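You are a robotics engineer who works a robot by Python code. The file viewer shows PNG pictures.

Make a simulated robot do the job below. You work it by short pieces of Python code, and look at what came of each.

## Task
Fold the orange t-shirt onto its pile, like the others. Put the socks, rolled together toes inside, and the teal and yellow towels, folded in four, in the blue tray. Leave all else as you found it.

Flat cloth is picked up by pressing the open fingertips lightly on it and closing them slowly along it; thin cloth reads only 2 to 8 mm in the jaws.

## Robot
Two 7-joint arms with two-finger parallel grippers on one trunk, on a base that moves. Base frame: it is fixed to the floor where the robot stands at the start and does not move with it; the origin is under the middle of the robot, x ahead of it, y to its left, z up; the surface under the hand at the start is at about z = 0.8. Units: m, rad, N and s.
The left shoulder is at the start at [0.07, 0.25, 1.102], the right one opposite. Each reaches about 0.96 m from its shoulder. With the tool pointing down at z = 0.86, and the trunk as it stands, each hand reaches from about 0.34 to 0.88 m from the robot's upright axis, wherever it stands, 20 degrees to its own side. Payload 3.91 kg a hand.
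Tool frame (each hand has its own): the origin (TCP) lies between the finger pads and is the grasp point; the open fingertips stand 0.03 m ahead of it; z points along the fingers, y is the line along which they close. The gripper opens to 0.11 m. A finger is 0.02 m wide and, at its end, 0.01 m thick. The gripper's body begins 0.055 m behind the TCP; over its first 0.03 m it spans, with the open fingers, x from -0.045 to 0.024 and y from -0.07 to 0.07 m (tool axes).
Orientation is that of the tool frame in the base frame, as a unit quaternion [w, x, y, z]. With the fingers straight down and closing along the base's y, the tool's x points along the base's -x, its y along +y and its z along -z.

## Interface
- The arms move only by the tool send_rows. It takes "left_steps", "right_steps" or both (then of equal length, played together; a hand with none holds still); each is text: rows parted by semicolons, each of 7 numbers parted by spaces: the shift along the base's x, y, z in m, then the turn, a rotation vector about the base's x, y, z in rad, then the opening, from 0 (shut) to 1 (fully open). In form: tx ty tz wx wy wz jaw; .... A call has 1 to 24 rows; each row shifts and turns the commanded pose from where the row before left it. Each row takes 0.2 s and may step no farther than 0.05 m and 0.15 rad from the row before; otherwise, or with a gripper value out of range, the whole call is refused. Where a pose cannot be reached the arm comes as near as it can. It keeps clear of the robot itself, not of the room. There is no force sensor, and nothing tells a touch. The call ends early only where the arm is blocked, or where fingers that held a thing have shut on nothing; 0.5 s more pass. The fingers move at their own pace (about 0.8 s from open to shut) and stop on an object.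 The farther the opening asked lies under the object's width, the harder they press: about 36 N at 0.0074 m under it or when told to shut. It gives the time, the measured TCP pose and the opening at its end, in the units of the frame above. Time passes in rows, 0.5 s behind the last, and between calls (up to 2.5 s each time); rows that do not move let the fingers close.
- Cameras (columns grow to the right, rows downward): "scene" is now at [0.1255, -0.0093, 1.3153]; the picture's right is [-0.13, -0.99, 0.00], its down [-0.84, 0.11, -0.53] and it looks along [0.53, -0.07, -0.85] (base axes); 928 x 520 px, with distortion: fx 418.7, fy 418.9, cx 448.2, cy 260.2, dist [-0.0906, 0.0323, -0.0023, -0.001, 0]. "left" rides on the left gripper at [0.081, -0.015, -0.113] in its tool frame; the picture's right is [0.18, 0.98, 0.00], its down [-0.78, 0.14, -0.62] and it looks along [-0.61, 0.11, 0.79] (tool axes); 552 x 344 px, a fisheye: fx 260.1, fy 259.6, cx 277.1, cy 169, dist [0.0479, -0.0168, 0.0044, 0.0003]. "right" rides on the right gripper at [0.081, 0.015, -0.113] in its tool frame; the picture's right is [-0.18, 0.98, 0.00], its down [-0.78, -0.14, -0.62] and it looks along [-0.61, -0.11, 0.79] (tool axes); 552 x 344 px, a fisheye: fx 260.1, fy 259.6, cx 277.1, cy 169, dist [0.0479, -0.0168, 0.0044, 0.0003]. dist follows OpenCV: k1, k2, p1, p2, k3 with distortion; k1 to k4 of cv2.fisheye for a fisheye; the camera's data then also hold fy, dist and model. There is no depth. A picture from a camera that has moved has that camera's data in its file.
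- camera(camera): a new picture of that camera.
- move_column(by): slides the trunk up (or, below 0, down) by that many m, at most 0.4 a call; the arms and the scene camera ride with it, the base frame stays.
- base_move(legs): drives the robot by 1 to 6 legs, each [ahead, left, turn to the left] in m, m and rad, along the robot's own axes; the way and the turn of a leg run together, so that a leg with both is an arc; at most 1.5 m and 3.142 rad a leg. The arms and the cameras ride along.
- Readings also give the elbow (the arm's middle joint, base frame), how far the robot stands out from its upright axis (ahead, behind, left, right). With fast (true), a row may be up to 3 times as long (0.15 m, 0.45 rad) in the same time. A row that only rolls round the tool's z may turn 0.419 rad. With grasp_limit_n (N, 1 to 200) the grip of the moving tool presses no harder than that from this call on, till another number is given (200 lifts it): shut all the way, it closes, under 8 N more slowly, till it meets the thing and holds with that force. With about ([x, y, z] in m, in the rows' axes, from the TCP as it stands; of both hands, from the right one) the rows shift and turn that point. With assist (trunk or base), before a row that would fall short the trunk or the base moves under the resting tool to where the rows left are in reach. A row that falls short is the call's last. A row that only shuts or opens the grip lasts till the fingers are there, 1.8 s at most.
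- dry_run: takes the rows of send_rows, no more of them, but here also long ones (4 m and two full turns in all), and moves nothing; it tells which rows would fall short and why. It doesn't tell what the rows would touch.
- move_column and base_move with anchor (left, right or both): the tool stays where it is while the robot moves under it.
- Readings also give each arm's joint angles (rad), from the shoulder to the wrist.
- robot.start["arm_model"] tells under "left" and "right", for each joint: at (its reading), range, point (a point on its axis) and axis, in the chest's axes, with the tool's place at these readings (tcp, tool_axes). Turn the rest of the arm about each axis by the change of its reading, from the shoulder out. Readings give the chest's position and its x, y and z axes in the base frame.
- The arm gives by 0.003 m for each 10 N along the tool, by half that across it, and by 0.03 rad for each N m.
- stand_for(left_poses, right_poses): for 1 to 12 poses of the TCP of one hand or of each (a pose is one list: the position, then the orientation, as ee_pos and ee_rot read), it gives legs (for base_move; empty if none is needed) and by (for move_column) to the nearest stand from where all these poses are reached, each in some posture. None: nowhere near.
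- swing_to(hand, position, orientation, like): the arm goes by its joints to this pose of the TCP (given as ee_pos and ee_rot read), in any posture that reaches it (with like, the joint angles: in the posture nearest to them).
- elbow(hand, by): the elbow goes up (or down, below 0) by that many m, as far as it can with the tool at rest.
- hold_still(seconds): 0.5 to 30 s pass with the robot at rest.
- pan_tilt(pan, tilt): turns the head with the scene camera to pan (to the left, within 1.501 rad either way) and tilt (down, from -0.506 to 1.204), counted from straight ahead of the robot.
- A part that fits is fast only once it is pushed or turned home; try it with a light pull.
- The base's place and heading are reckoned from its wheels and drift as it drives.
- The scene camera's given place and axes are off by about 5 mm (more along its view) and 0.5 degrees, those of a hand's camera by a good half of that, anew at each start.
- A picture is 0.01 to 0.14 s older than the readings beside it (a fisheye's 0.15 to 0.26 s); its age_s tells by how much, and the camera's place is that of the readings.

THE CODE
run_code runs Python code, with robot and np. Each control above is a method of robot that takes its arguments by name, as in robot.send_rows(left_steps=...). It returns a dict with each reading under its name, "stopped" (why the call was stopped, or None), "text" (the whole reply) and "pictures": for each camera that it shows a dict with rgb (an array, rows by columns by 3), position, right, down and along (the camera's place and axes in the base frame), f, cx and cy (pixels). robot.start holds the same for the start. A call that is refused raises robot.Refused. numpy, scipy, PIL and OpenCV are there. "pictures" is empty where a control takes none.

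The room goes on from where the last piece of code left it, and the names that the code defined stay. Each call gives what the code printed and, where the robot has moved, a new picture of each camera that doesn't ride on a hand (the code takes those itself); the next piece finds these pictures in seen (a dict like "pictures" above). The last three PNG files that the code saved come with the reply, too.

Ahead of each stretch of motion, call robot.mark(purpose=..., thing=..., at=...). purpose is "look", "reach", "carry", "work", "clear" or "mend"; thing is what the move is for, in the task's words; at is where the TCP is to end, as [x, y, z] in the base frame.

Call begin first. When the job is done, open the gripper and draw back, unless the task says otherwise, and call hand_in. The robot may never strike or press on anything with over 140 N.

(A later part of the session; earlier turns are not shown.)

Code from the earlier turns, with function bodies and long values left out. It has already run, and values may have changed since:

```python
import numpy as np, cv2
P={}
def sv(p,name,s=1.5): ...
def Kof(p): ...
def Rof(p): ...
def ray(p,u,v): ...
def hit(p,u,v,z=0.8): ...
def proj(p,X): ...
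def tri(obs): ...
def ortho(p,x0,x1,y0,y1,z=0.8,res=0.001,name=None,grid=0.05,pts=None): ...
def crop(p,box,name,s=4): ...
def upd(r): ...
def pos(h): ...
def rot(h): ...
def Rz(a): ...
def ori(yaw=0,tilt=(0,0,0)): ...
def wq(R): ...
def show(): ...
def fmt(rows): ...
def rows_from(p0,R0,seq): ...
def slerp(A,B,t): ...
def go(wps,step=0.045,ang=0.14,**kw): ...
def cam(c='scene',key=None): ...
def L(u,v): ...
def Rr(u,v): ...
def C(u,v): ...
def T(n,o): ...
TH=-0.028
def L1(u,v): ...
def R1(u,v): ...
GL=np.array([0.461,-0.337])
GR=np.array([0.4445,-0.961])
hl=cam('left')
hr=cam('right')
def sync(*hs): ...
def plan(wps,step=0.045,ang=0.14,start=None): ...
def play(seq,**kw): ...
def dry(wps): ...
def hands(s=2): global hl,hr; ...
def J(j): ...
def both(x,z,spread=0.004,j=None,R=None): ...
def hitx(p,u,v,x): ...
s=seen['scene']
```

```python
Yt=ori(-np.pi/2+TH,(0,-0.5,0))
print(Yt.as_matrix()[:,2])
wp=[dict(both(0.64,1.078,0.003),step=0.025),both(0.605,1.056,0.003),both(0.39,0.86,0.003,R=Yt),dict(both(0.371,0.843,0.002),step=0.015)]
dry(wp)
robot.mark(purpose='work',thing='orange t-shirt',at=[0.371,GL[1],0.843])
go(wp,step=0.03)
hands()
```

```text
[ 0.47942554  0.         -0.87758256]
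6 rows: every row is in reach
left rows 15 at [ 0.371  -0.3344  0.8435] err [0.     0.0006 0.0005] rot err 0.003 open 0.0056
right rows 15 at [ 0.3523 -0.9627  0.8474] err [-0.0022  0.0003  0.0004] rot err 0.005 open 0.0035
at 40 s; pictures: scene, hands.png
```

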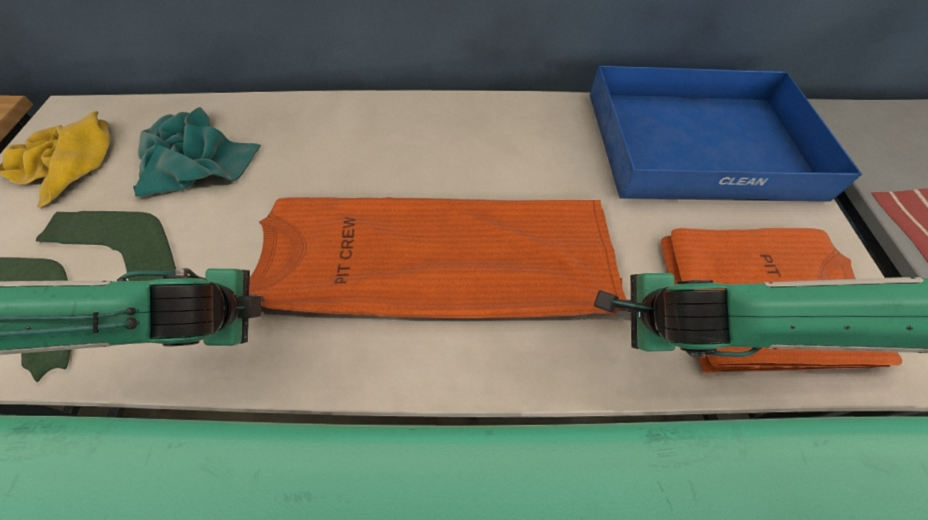

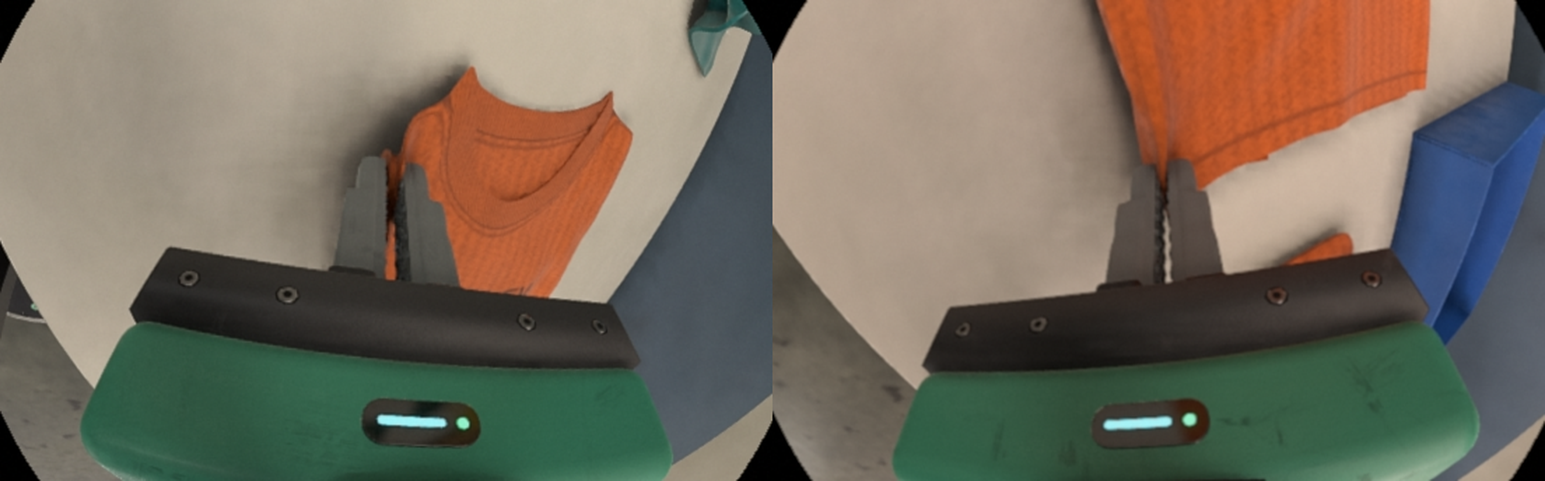

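```python
s=seen['scene']
ortho(s,0.25,0.75,-1.1,-0.2,z=0.81,name='o1',grid=0.05,res=0.0007)
```

```text
at 40 s; pictures: o1.png
```

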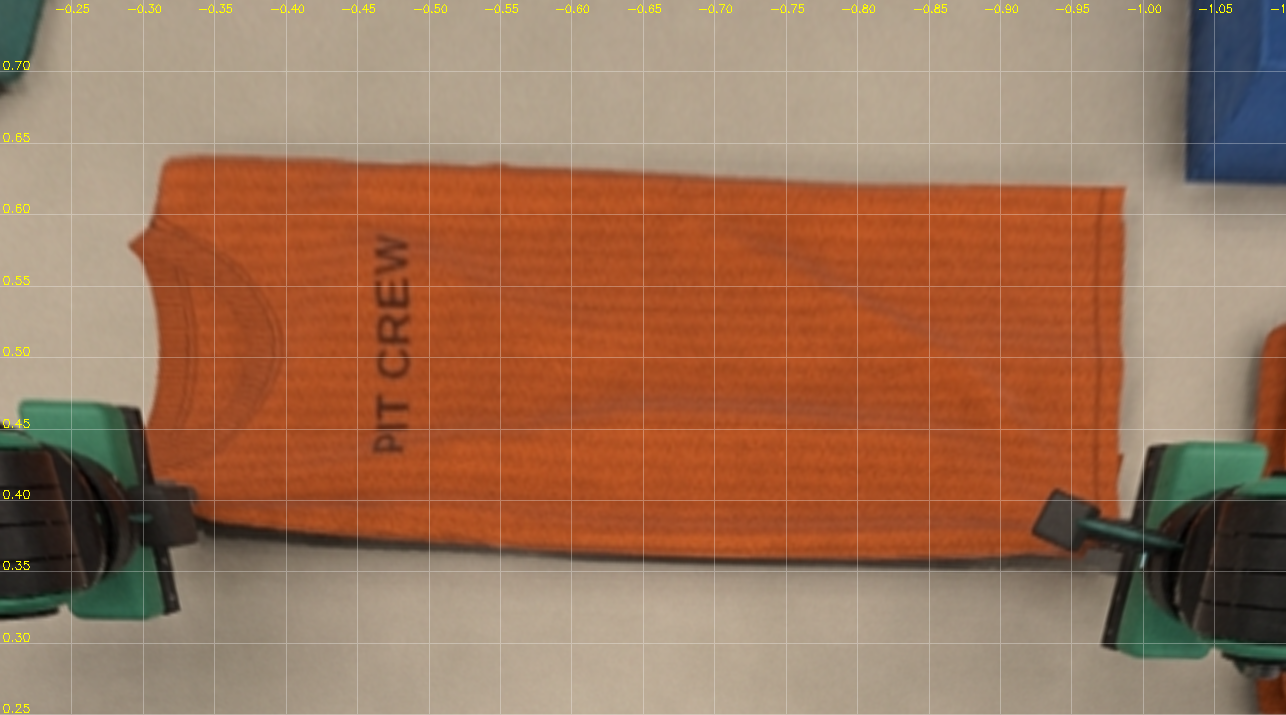

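```python
robot.mark(purpose='clear',thing='orange t-shirt',at=[0.33,-0.38,0.93])
Y0=ori(TH); Yh=ori(-1.1+TH,(0,-0.2,0))
go([both(0.364,0.842,0.002),both(0.363,0.843,0.002,j=0.25),dict(both(0.335,0.875,0.002,j=0.3),step=0.025),
    {'left':([0.345,-0.37,0.94],Yh,0.45),'right':([0.36,-0.93,0.95],Yh,0.45)}])
s=cam();ortho(s,0.25,0.75,-1.1,-0.2,z=0.81,name='o1',grid=0.05,res=0.0007)
hands()
```

```text
left rows 8 at [ 0.3445 -0.3694  0.9402] err [-0.0005  0.0006  0.0002] rot err 0.006 open 0.0493
right rows 8 at [ 0.3588 -0.9301  0.9507] err [-0.0012 -0.0001  0.0007] rot err 0.005 open 0.0493
at 42 s; pictures: scene, o1.png, hands.png
```

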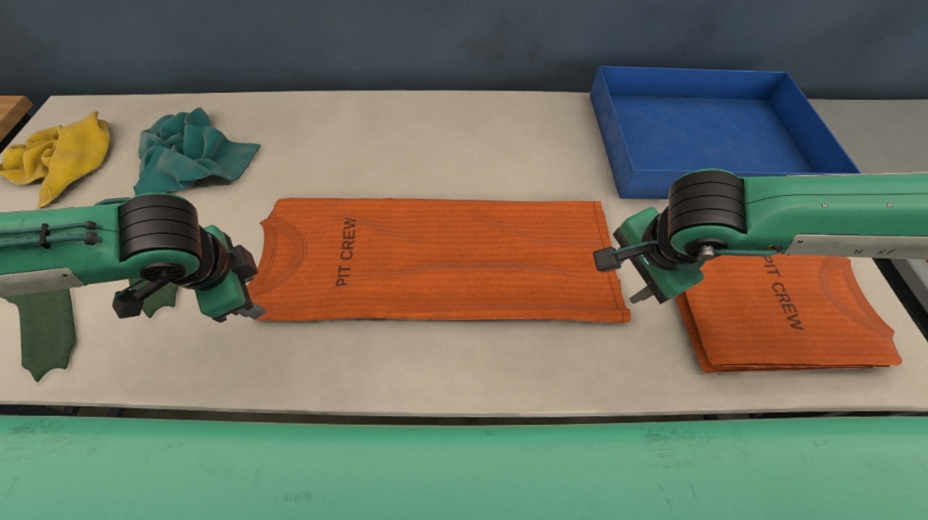

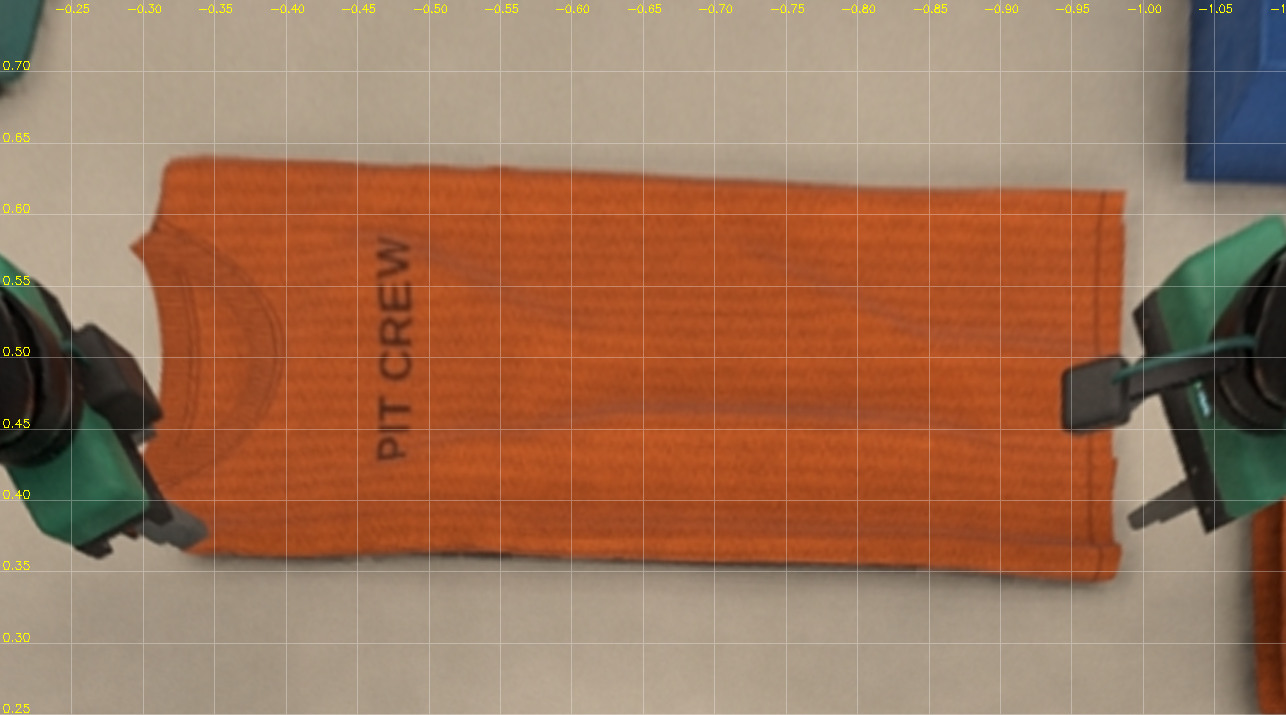

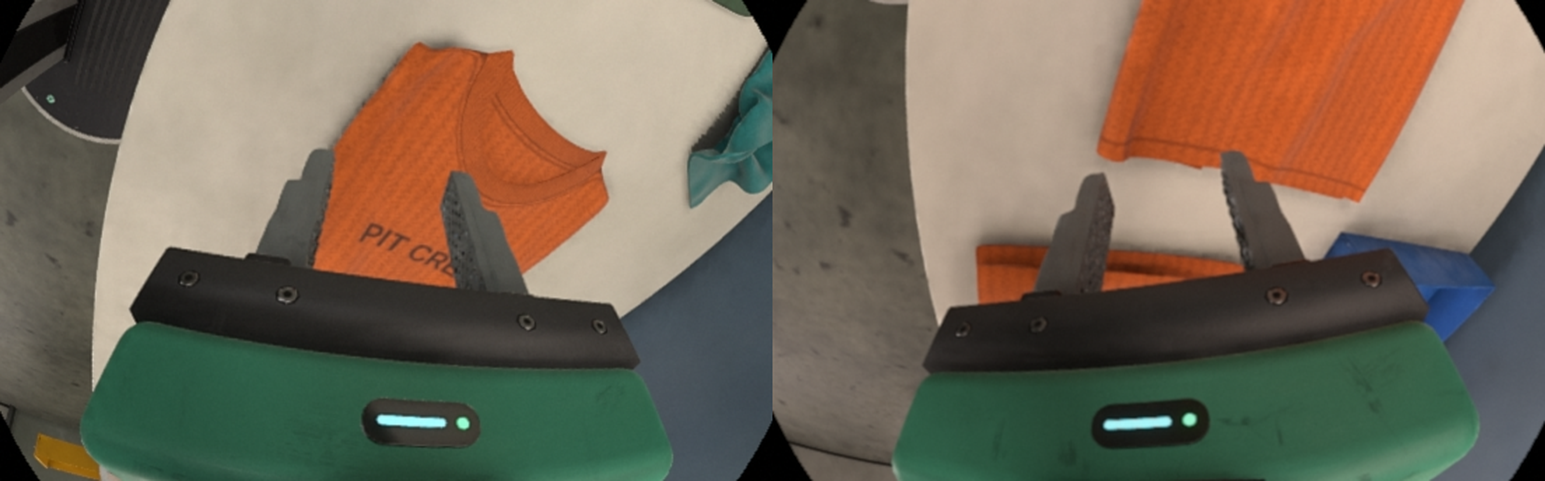

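```python
TH2=-0.03; Y0=ori(TH2)
ML=np.array([0.383,-0.645]);MR=np.array([0.602,-0.652])
wp=[{'left':([ML[0],ML[1]+0.02,0.895],Y0,0.6),'right':([MR[0],MR[1]-0.02,0.90],Y0,0.6)},
    {'left':([*ML,0.85],Y0,None),'right':([*MR,0.853],Y0,None),'step':0.03},
    {'left':([*ML,0.830],Y0,None),'right':([*MR,0.833],Y0,None),'step':0.01}]
def pair(c,yaw,z,half=0.1105,j=None,tilt=(0,0,0)):
    d=np.array([np.cos(yaw),np.sin(yaw)])*half; R=ori(yaw,tilt)
    return {'left':([*(np.array(c)-d),z],R,j),'right':([*(np.array(c)+d),z+0.003],R,j)}
MC=(ML+MR)/2
lift=[pair(MC+[0.007,0.23],TH2,1.08),pair(MC+[0.007,0.25],TH2,1.25)]
turn=[pair(MC+np.array([0.007,0.25])*(1-k/6)+np.array([-0.05,0])*k/6,TH2-np.pi*k/6,1.26) for k in range(1,7)]
dry(wp+lift+turn)
```

```text
15 rows: right hand would fall short: row 8, 9, 10 (row 8: joint 2 at its end (1 is at the shoulder); short by 0.053 m and 0.0 rad; another posture of the arm reaches the last pose; with assist the robot looks for a place from which the rows are in reach)
at 42 s; pictures: scene
```

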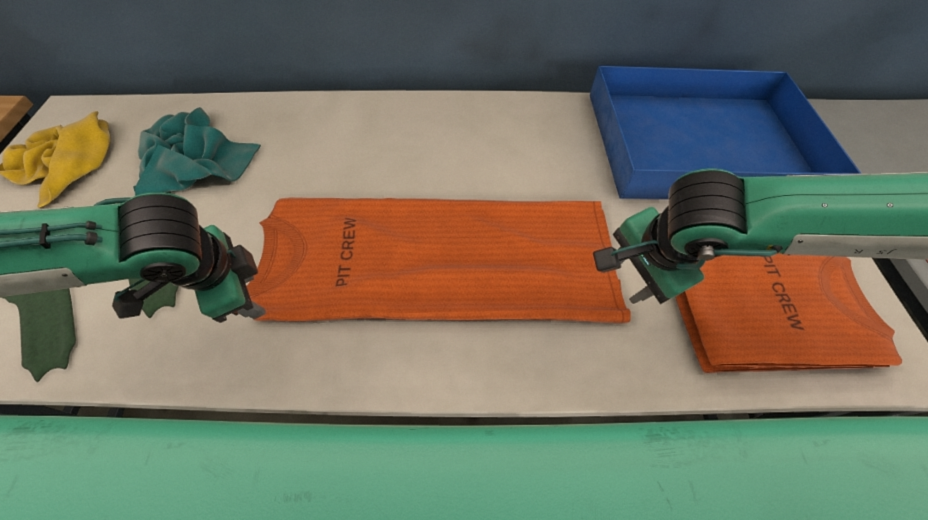

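```python
for dy in (0.17,0.14):
    lift=[pair(MC+[0.005,dy],TH2,1.03),pair(MC+[0.0,dy-0.02],TH2,1.24)]
    turn=[pair(MC+np.array([0.0,dy-0.02])*(1-k/6)+np.array([-0.05,0])*k/6,TH2-np.pi*k/6,1.25) for k in range(1,7)]
    dry(wp+lift+turn)
```

```text
15 rows: every row is in reach
14 rows: every row is in reach
at 42 s; pictures: scene
```

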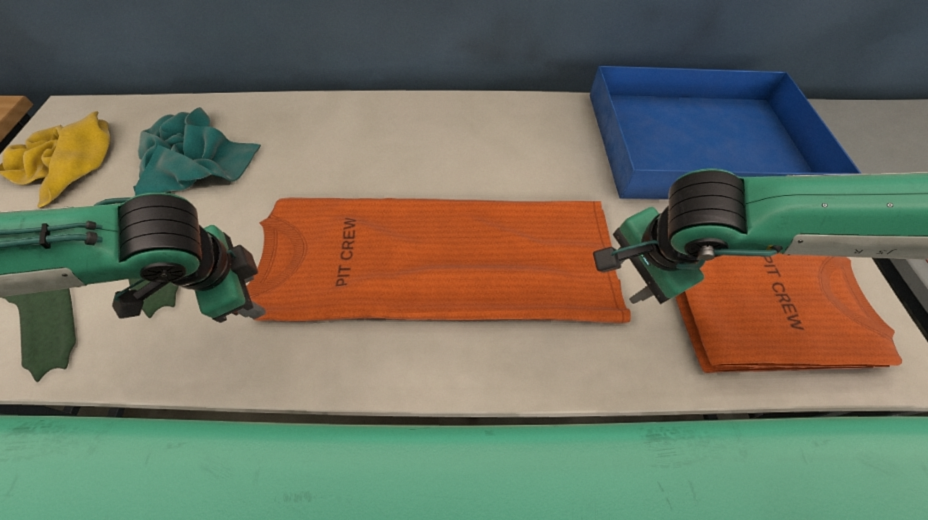

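```python
robot.mark(purpose='reach',thing='orange t-shirt',at=[*ML,0.833])
if go(wp):
    go([{'left':J(0),'right':J(0),'n':4}])
hands()
```

```text
left rows 12 at [ 0.3828 -0.6454  0.8339] err [-0.0002 -0.0004  0.0039] rot err 0.010 open 0.0659
right rows 12 at [ 0.6004 -0.652   0.8376] err [-0.0016  0.      0.0046] rot err 0.003 open 0.0662
left rows 4 at [ 0.3832 -0.6454  0.834 ] err [ 0.0002 -0.0004  0.004 ] rot err 0.006 open 0.0086
right rows 4 at [ 0.6002 -0.6512  0.8373] err [-0.0018  0.0008  0.0043] rot err 0.007 open 0.008
at 52 s; pictures: scene, hands.png
```

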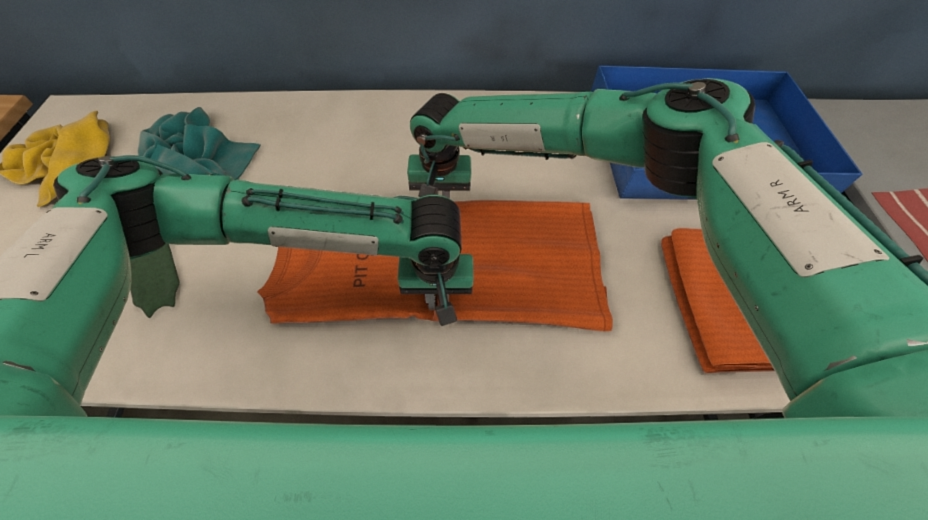

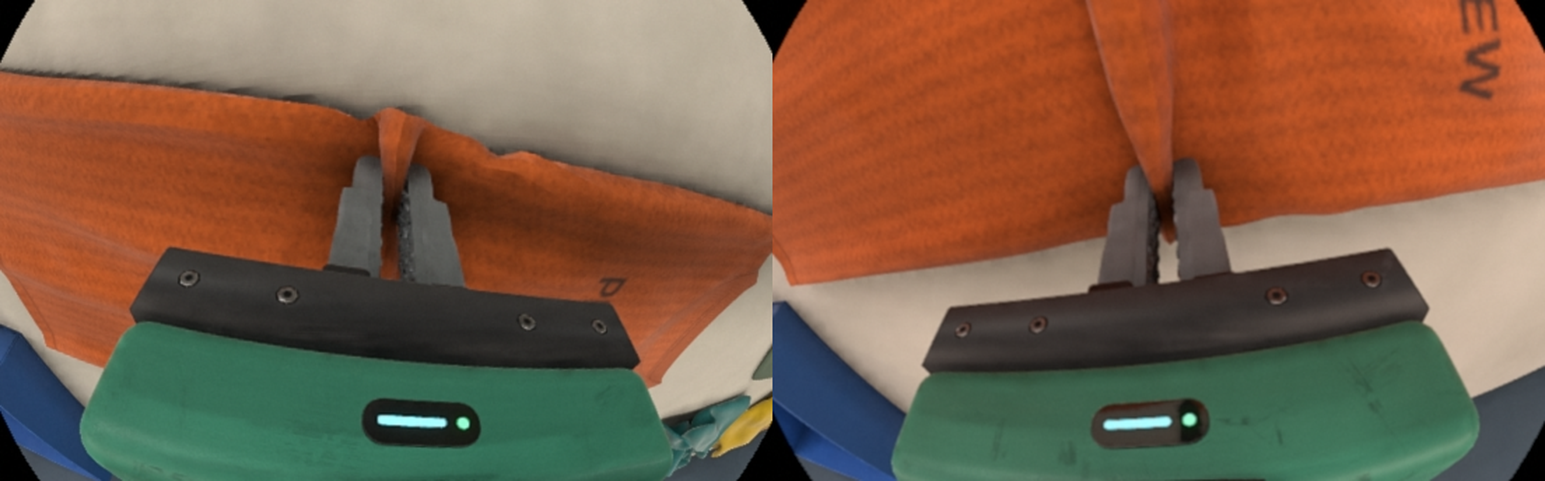

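```python
robot.mark(purpose='work',thing='orange t-shirt',at=[0.38,-0.495,1.24])
go([dict(pair(MC+[0.0,0.015],TH2,0.86),step=0.02),pair(MC+[0.005,0.17],TH2,1.03),pair(MC+[0.0,0.15],TH2,1.24)],step=0.035)
hands()
```

```text
left rows 16 at [ 0.3819 -0.4964  1.2398] err [-0.0001 -0.0012 -0.0002] rot err 0.003 open 0.0082
right rows 16 at [ 0.6014 -0.5042  1.2443] err [-0.0016 -0.0024  0.0013] rot err 0.008 open 0.0078
at 57 s; pictures: scene, hands.png
```

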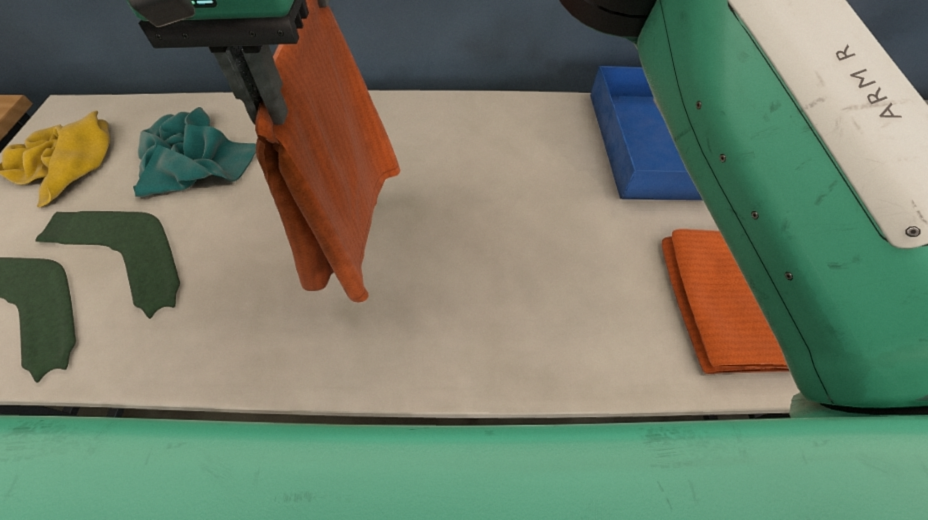

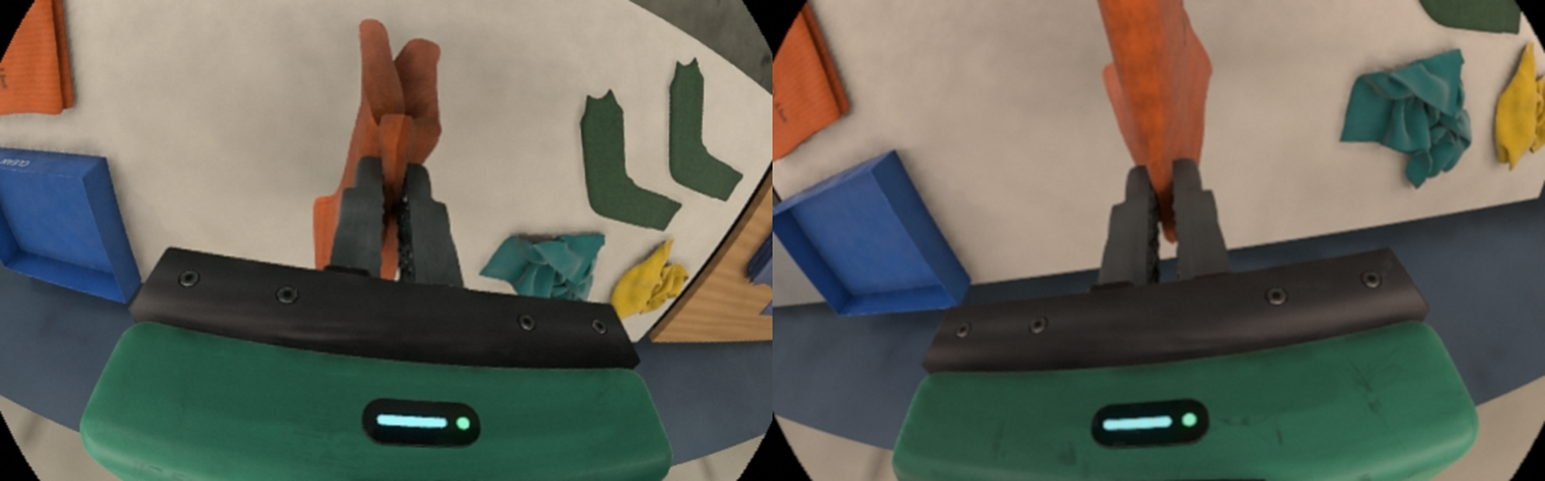

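```python
robot.mark(purpose='carry',thing='orange t-shirt',at=[0.50,-1.27,1.26])
n=24
seq={'left':[],'right':[]}
ss=np.r_[0.4,0.8,np.ones(20),0.8,0.5]; ss=np.cumsum(ss)/ss.sum()
for t in ss:
    w=pair(MC+np.array([0.0,0.15])*(1-t)+np.array([-0.03,0])*t,TH2-np.pi*t,1.24+0.02*t,j=0)
    for h in seq: seq[h].append((np.array(w[h][0]),w[h][1],0))
ok=play(seq)
show()
if ok:
    upd(robot.base_move(legs=[[-0.05,-0.60,0]])); sync(); show()
hands()
```

```text
left rows 24 at [ 0.5728 -0.6545  1.2604] err [-0.0002 -0.0027  0.0004] rot err 0.007 open 0.0078
right rows 24 at [ 0.3509 -0.6487  1.2639] err [-0.0011 -0.0035  0.0009] rot err 0.006 open 0.0072
left [ 0.5728 -0.6545  1.2604] z [-0.006  0.004 -1.   ] y [-0.03  -1.    -0.004] open 0.0078 q [1.859, 0.23, -1.48, 1.271, 1.799, -1.805, -2.068] elb [0.388, -0.344, 1.3651]
right [ 0.3509 -0.6487  1.2639] z [ 0.     0.004 -1.   ] y [-0.034 -0.999 -0.004] open 0.0072 q [2.428, 0.264, -1.906, 1.909, -0.792, 1.293, 1.4] elb [0.257, -0.9989, 1.543]
base [-0.0661, -0.6555, -0.026] chest [-0.0607, -0.656, 1.2505] t 62.3 stopped None
left [ 0.5093 -1.2465  1.26  ] z [-0.006  0.    -1.   ] y [-0.042 -0.999  0.   ] open 0.0078 q [1.857, 0.234, -1.477, 1.276, 1.799, -1.803, -2.072] elb [0.328, -0.933, 1.364]
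right [ 0.2878 -1.2393  1.2643] z [ 0.     0.006 -1.   ] y [-0.038 -0.999 -0.006] open 0.007 q [2.428, 0.264, -1.904, 1.911, -0.792, 1.293, 1.398] elb [0.1917, -1.588, 1.5419]
base [-0.1282, -1.2401, -0.03] chest [-0.1236, -1.2436, 1.2507] t 66.2 stopped None
at 67 s; pictures: scene, hands.png
```

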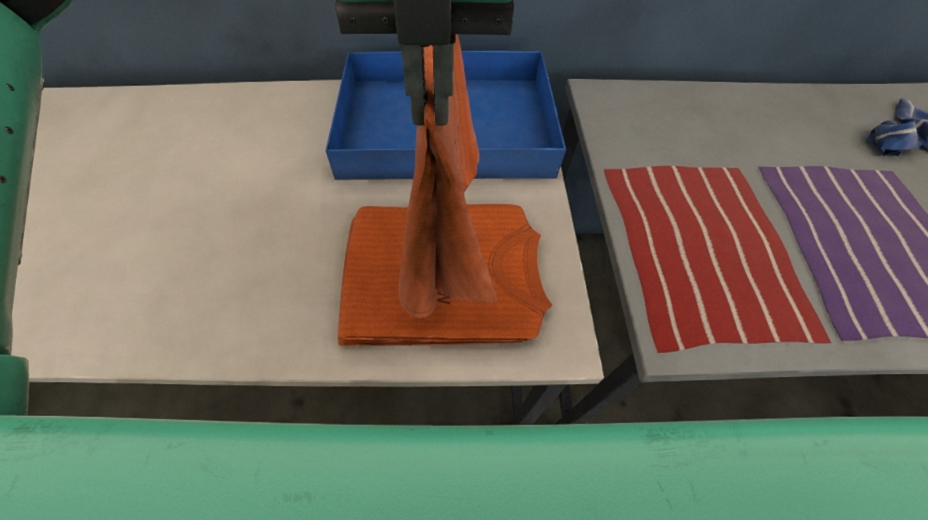

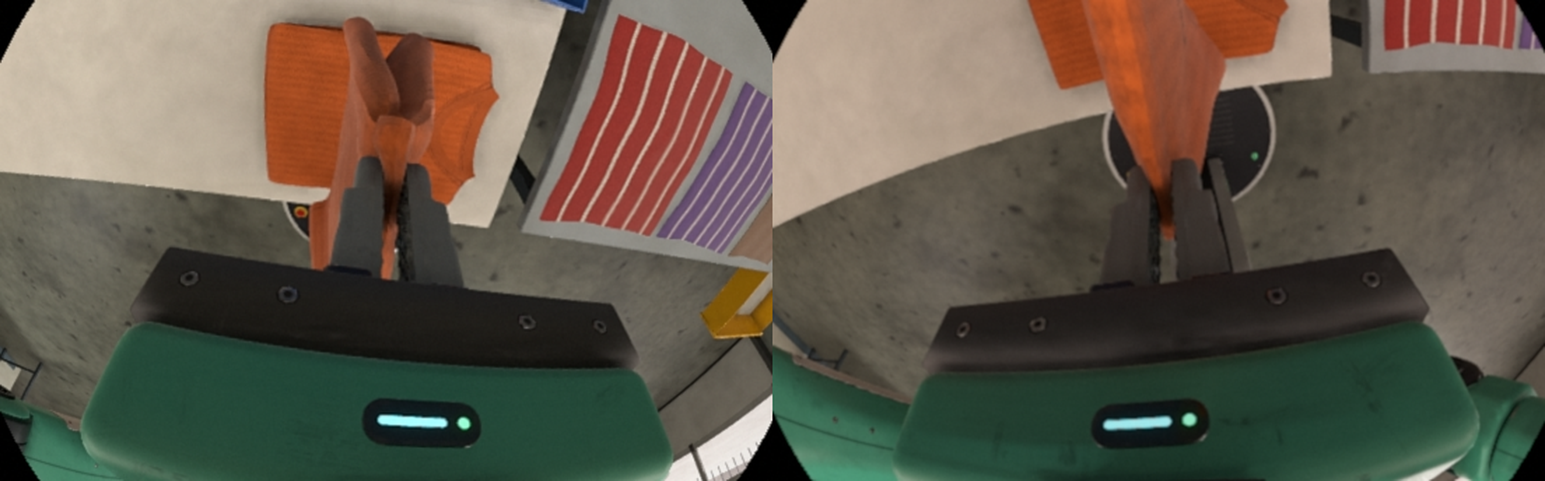

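```python
s=seen['scene'];P['s3']=s
ortho(s,0.15,0.65,-1.6,-0.95,z=0.83,name='o1',grid=0.05,res=0.0006)
ortho(hl,0.15,0.65,-1.6,-0.95,z=0.83,name='o2',grid=0.05,res=0.0006)
def HL(u,v): return (hl,u/1.4-0.15,v/1.4-0.15)
def HR(u,v): return (hr,u/1.4-552-0.15,v/1.4-0.15)
T('neck pt far',[HL(499,97),(s,541,235)])
T('neck pt near',[HL(474,177),(s,552,306),HR(1288,8)])
T('fold far',[HL(272,24),(s,360,207)])
T('fold near',[HL(268,181),(s,339,338)])
T('table corner',[HL(490,227),(s,603,378),HR(1332,76)])
T('tray tl',[(s,326,151),(P['s2'],636,176)])
for a in [(420,318),(495,302),(466,193)]: print(hitx(s,*a,0.265),hitx(s,*a,0.53))
T('hem far',[HL(360,17),(s,430,180)])
```

```text
neck pt far [ 0.4596 -1.4334  0.8196] [0.0045 0.0045]
neck pt near [ 0.3123 -1.4313  0.8178] [0.0057 0.0041 0.0035]
fold far [ 0.529  -1.0847  0.8353] [0.0061 0.0061]
fold near [ 0.2608 -1.0719  0.8269] [0.0047 0.0047]
table corner [ 0.1904 -1.5054  0.7907] [0.0053 0.0024 0.0037]
tray tl [ 0.6089 -1.0287  0.8987] [0.0062 0.0062]
[ 0.265      -1.21218854  0.88638483] [ 0.53       -1.17798034  0.30951116]
[ 0.265      -1.32120557  0.93313173] [ 0.53       -1.39568628  0.40286427]
[ 0.265      -1.27160669  1.16472078] [ 0.53       -1.29663782  0.86534534]
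hem far [ 0.5513 -1.2171  0.8814] [0.0121 0.0121]
at 67 s; pictures: o1.png, o2.png
```

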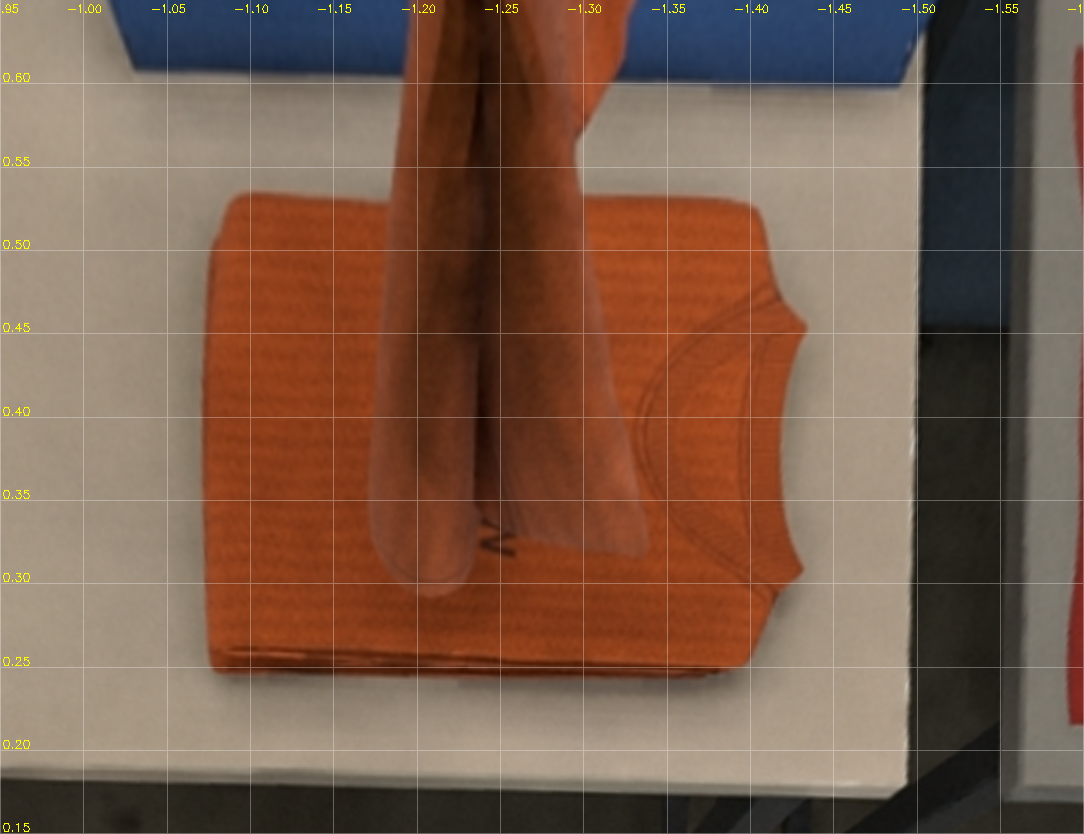

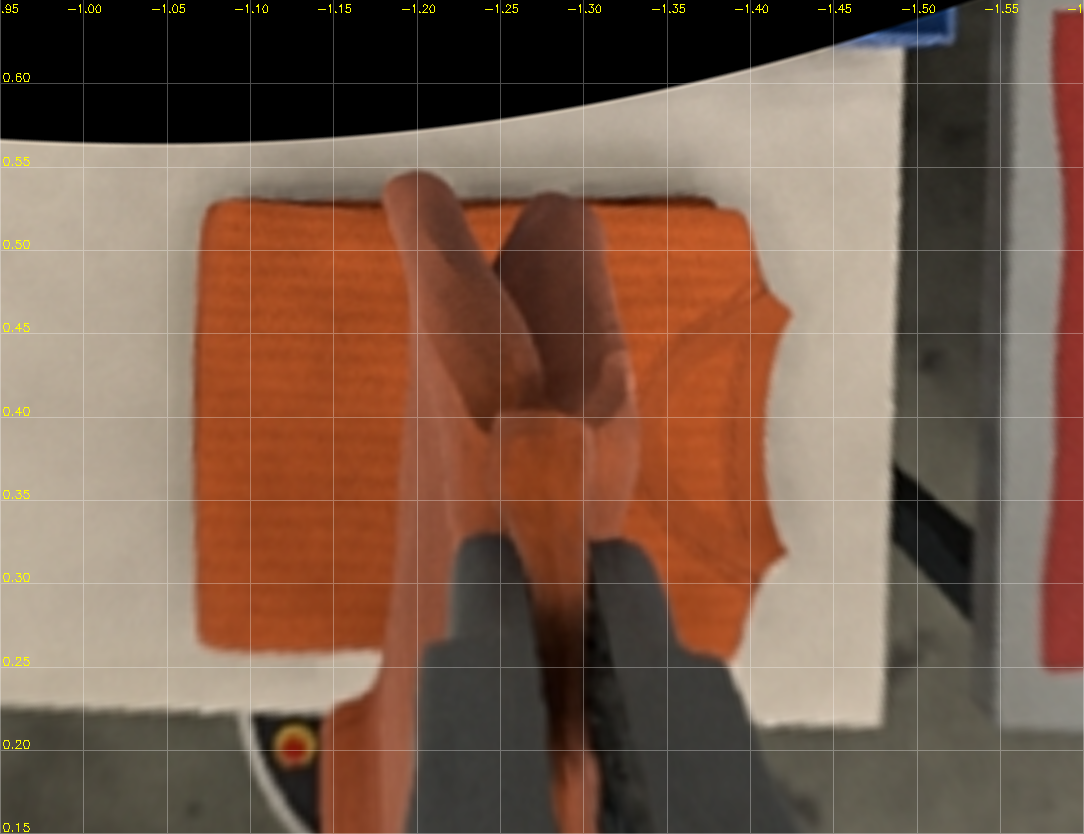

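```python
yw=-np.pi-0.025
def lay(y,z,a=0,j=None): return pair([0.395+0.02*(y+1.07),y],yw,z,j=j,tilt=(-a,0,0))
wp=[lay(-1.44,1.25),dict(lay(-1.47,1.215),step=0.025),dict(lay(-1.42,1.175),step=0.025),lay(-1.36,1.13,0.1),lay(-1.22,1.01,0.35)]
wp2=[lay(-1.10,0.895,0.65),dict(lay(-1.076,0.874,0.7),step=0.015)]
dry(wp+wp2+[lay(-1.03,0.93,0.7)])
```

```text
13 rows: right hand would fall short: row 10, 11, 12, 13 (row 10: the arm would meet the robot's body; short by 0.005 m and 0.0 rad; no clear posture reaches the last pose from here; it does with the base 0.0 m ahead and 0.1 to the left; it does with the tool turned by [0.524, -0.017, 0.017] rad about the base axes; with assist the robot looks for a place from which the rows are in reach)
at 69 s; pictures: scene
```

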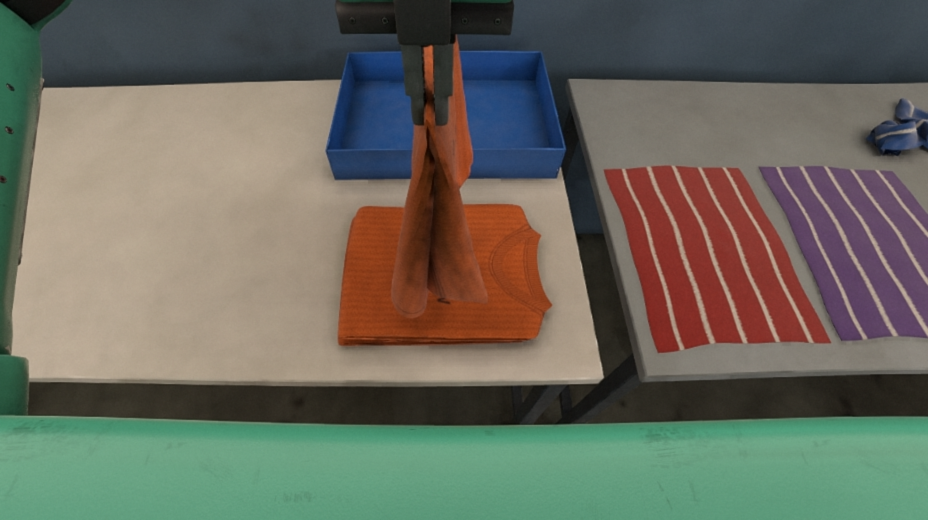

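```python
for a in (0.5,0.4,0.3):
    wp=[lay(-1.44,1.25),dict(lay(-1.47,1.215),step=0.025),dict(lay(-1.42,1.175),step=0.025),lay(-1.36,1.13,0.1),lay(-1.22,1.01,a/2)]
    wp2=[lay(-1.10,0.895,a),dict(lay(-1.076,0.874,a),step=0.015)]
    print(a);dry(wp+wp2+[lay(-1.045,0.92,a)])
```

```text
0.5
13 rows: right hand would fall short: row 13 (row 13: the arm would meet the robot's body; short by 0.037 m and 0.0 rad; no clear posture reaches the last pose from here; it does with the base 0.071 m ahead and 0.071 to the left; it does with the tool turned by [0.262, 0.0, 0.0] rad about the base axes; with assist the robot looks for a place from which the rows are in reach)
0.4
13 rows: every row is in reach
0.3
13 rows: every row is in reach
at 69 s; pictures: scene
```

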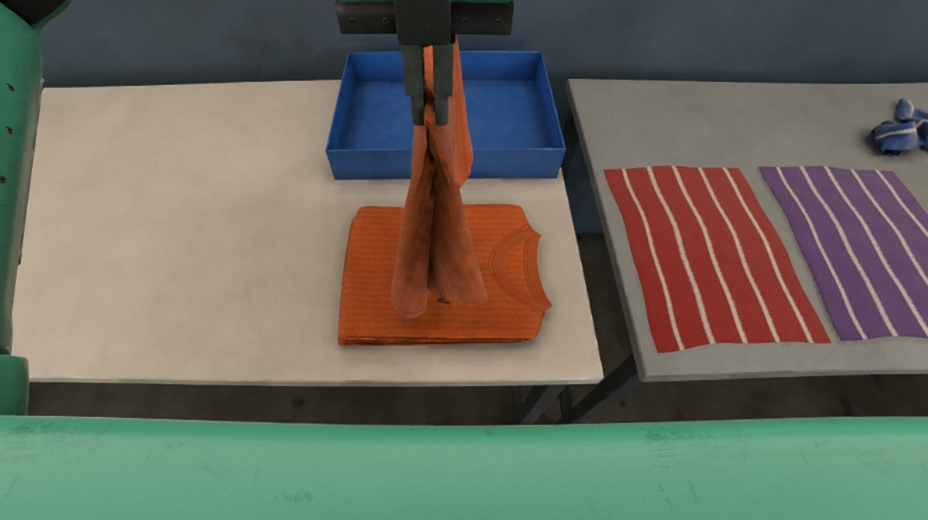

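```python
a=0.4
robot.mark(purpose='carry',thing='orange t-shirt',at=[0.505,-1.08,0.876])
wp=[lay(-1.43,1.25),dict(lay(-1.465,1.22),step=0.02),dict(lay(-1.42,1.175),step=0.02),dict(lay(-1.36,1.13,0.1),step=0.025),lay(-1.22,1.01,a/2)]
go(wp,step=0.033)
hands()
```

```text
left rows 23 at [ 0.5019 -1.221   1.0096] err [-0.0006  0.0018 -0.0004] rot err 0.003 open 0.0078
right rows 23 at [ 0.2814 -1.2148  1.0124] err [-0.0001  0.0024 -0.0006] rot err 0.007 open 0.007
at 75 s; pictures: scene, hands.png
```

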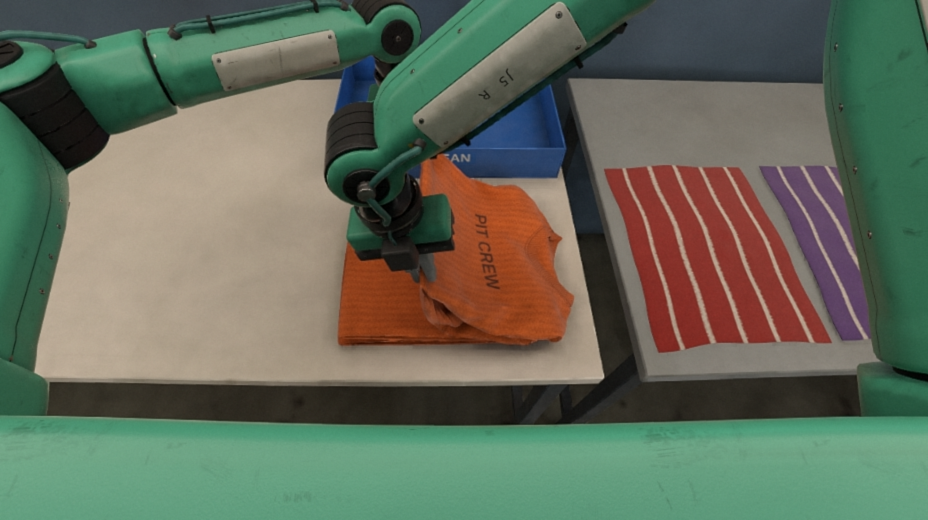

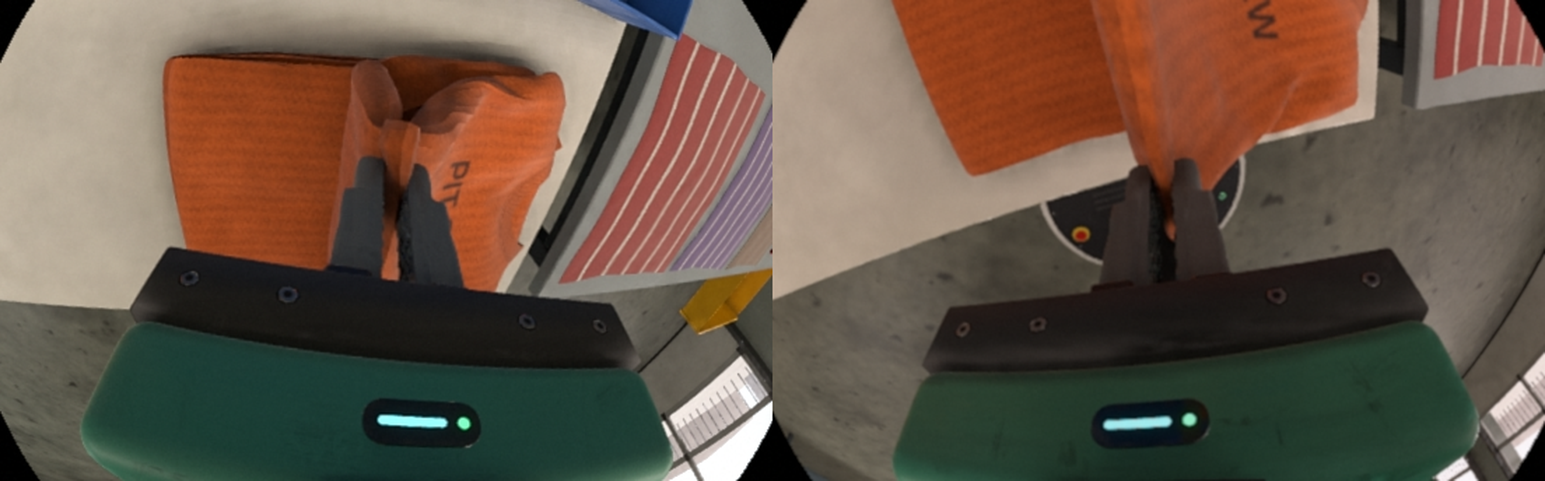

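```python
go([lay(-1.10,0.90,a),dict(lay(-1.076,0.878,a),step=0.015)],step=0.03)
hands()
s=cam();crop(s,(260,120,660,400),'c1',3)
```

```text
left rows 9 at [ 0.5057 -1.0773  0.8796] err [0.0004 0.0015 0.0016] rot err 0.003 open 0.0082
right rows 9 at [ 0.2849 -1.0722  0.8817] err [0.0005 0.001  0.0007] rot err 0.003 open 0.0074
at 80 s; pictures: scene, hands.png, c1.png
```

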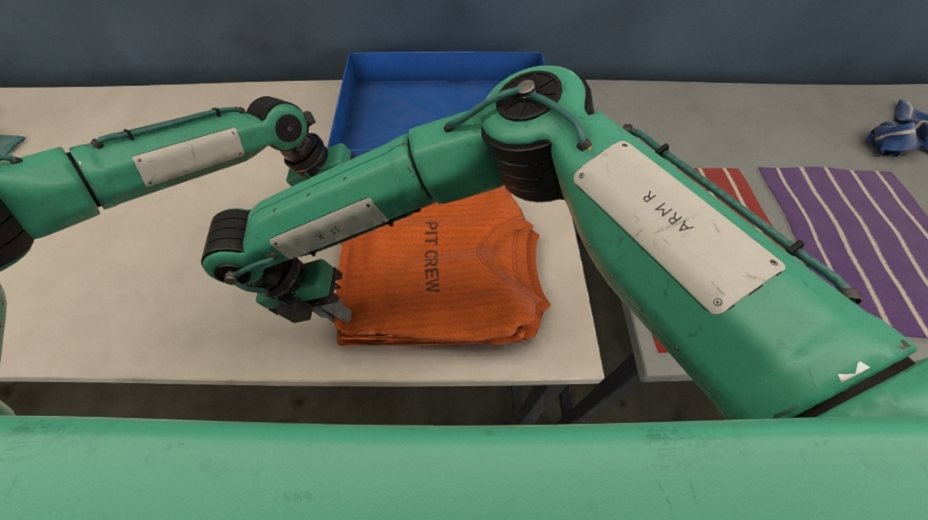

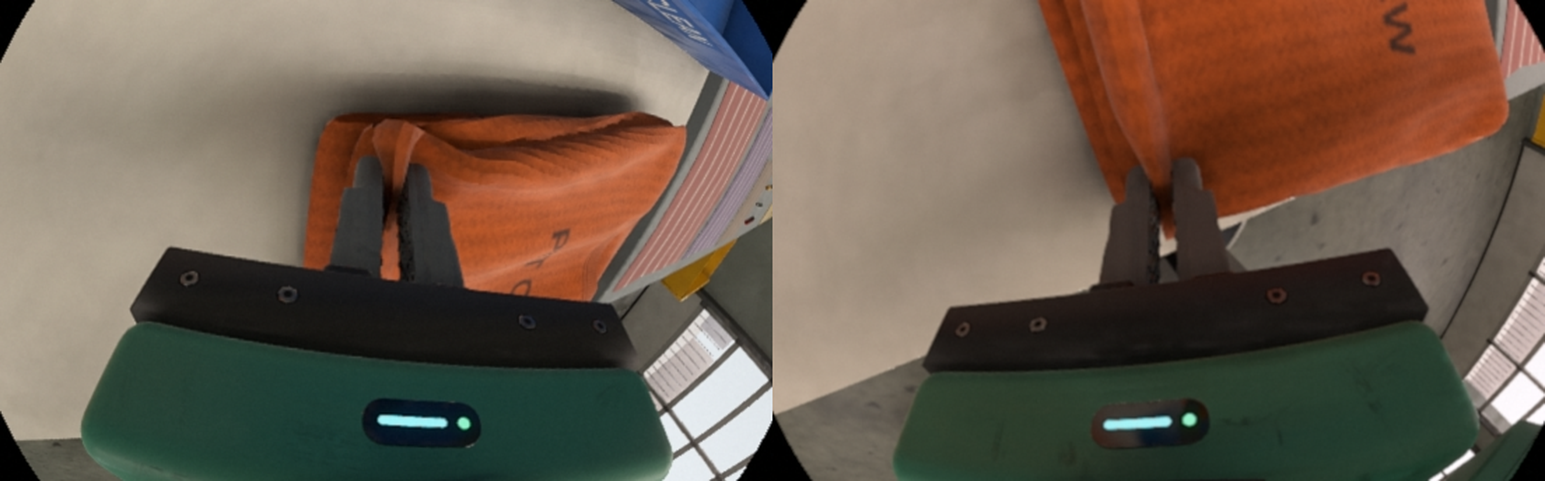

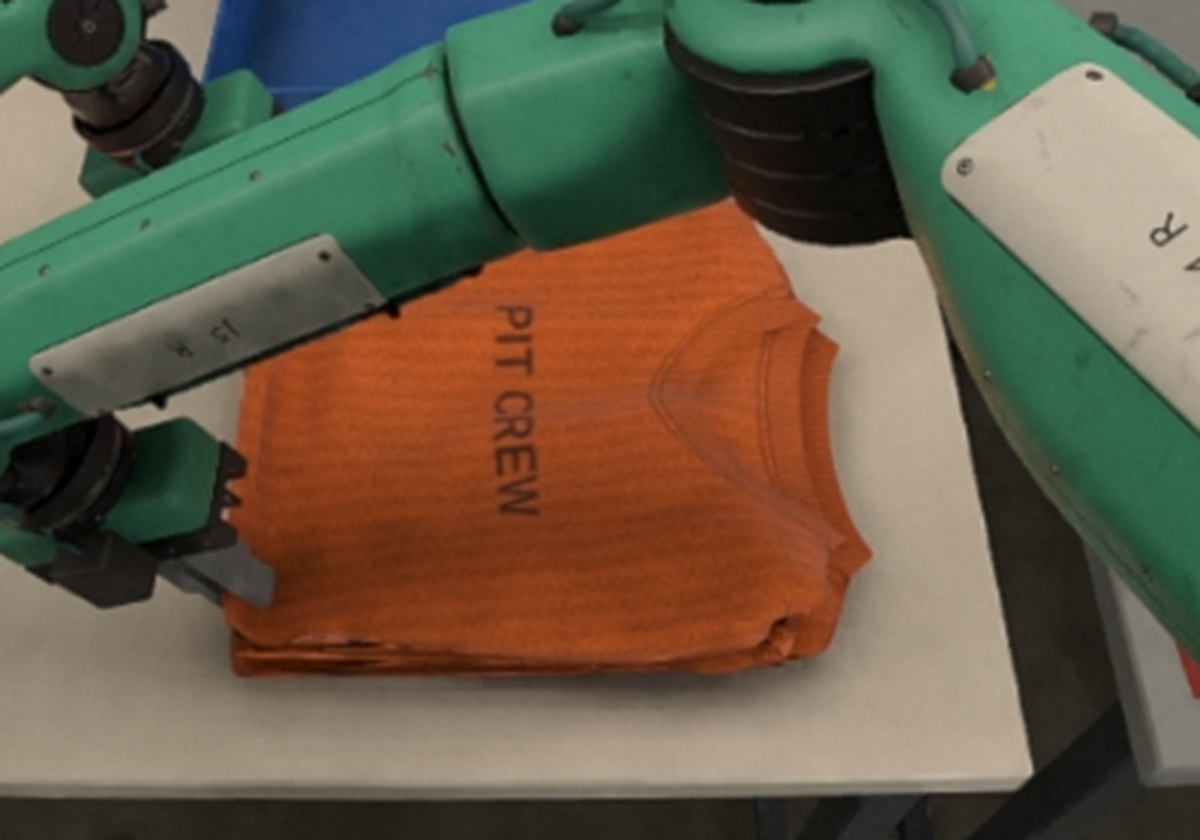

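```python
crop(s,(400,190,580,370),'c1',6)
crop(hl,(200,40,520,240),'c2',4)
crop(hr,(180,0,552,200),'c3',3.5)
```

```text
at 80 s; pictures: c1.png, c2.png, c3.png
```

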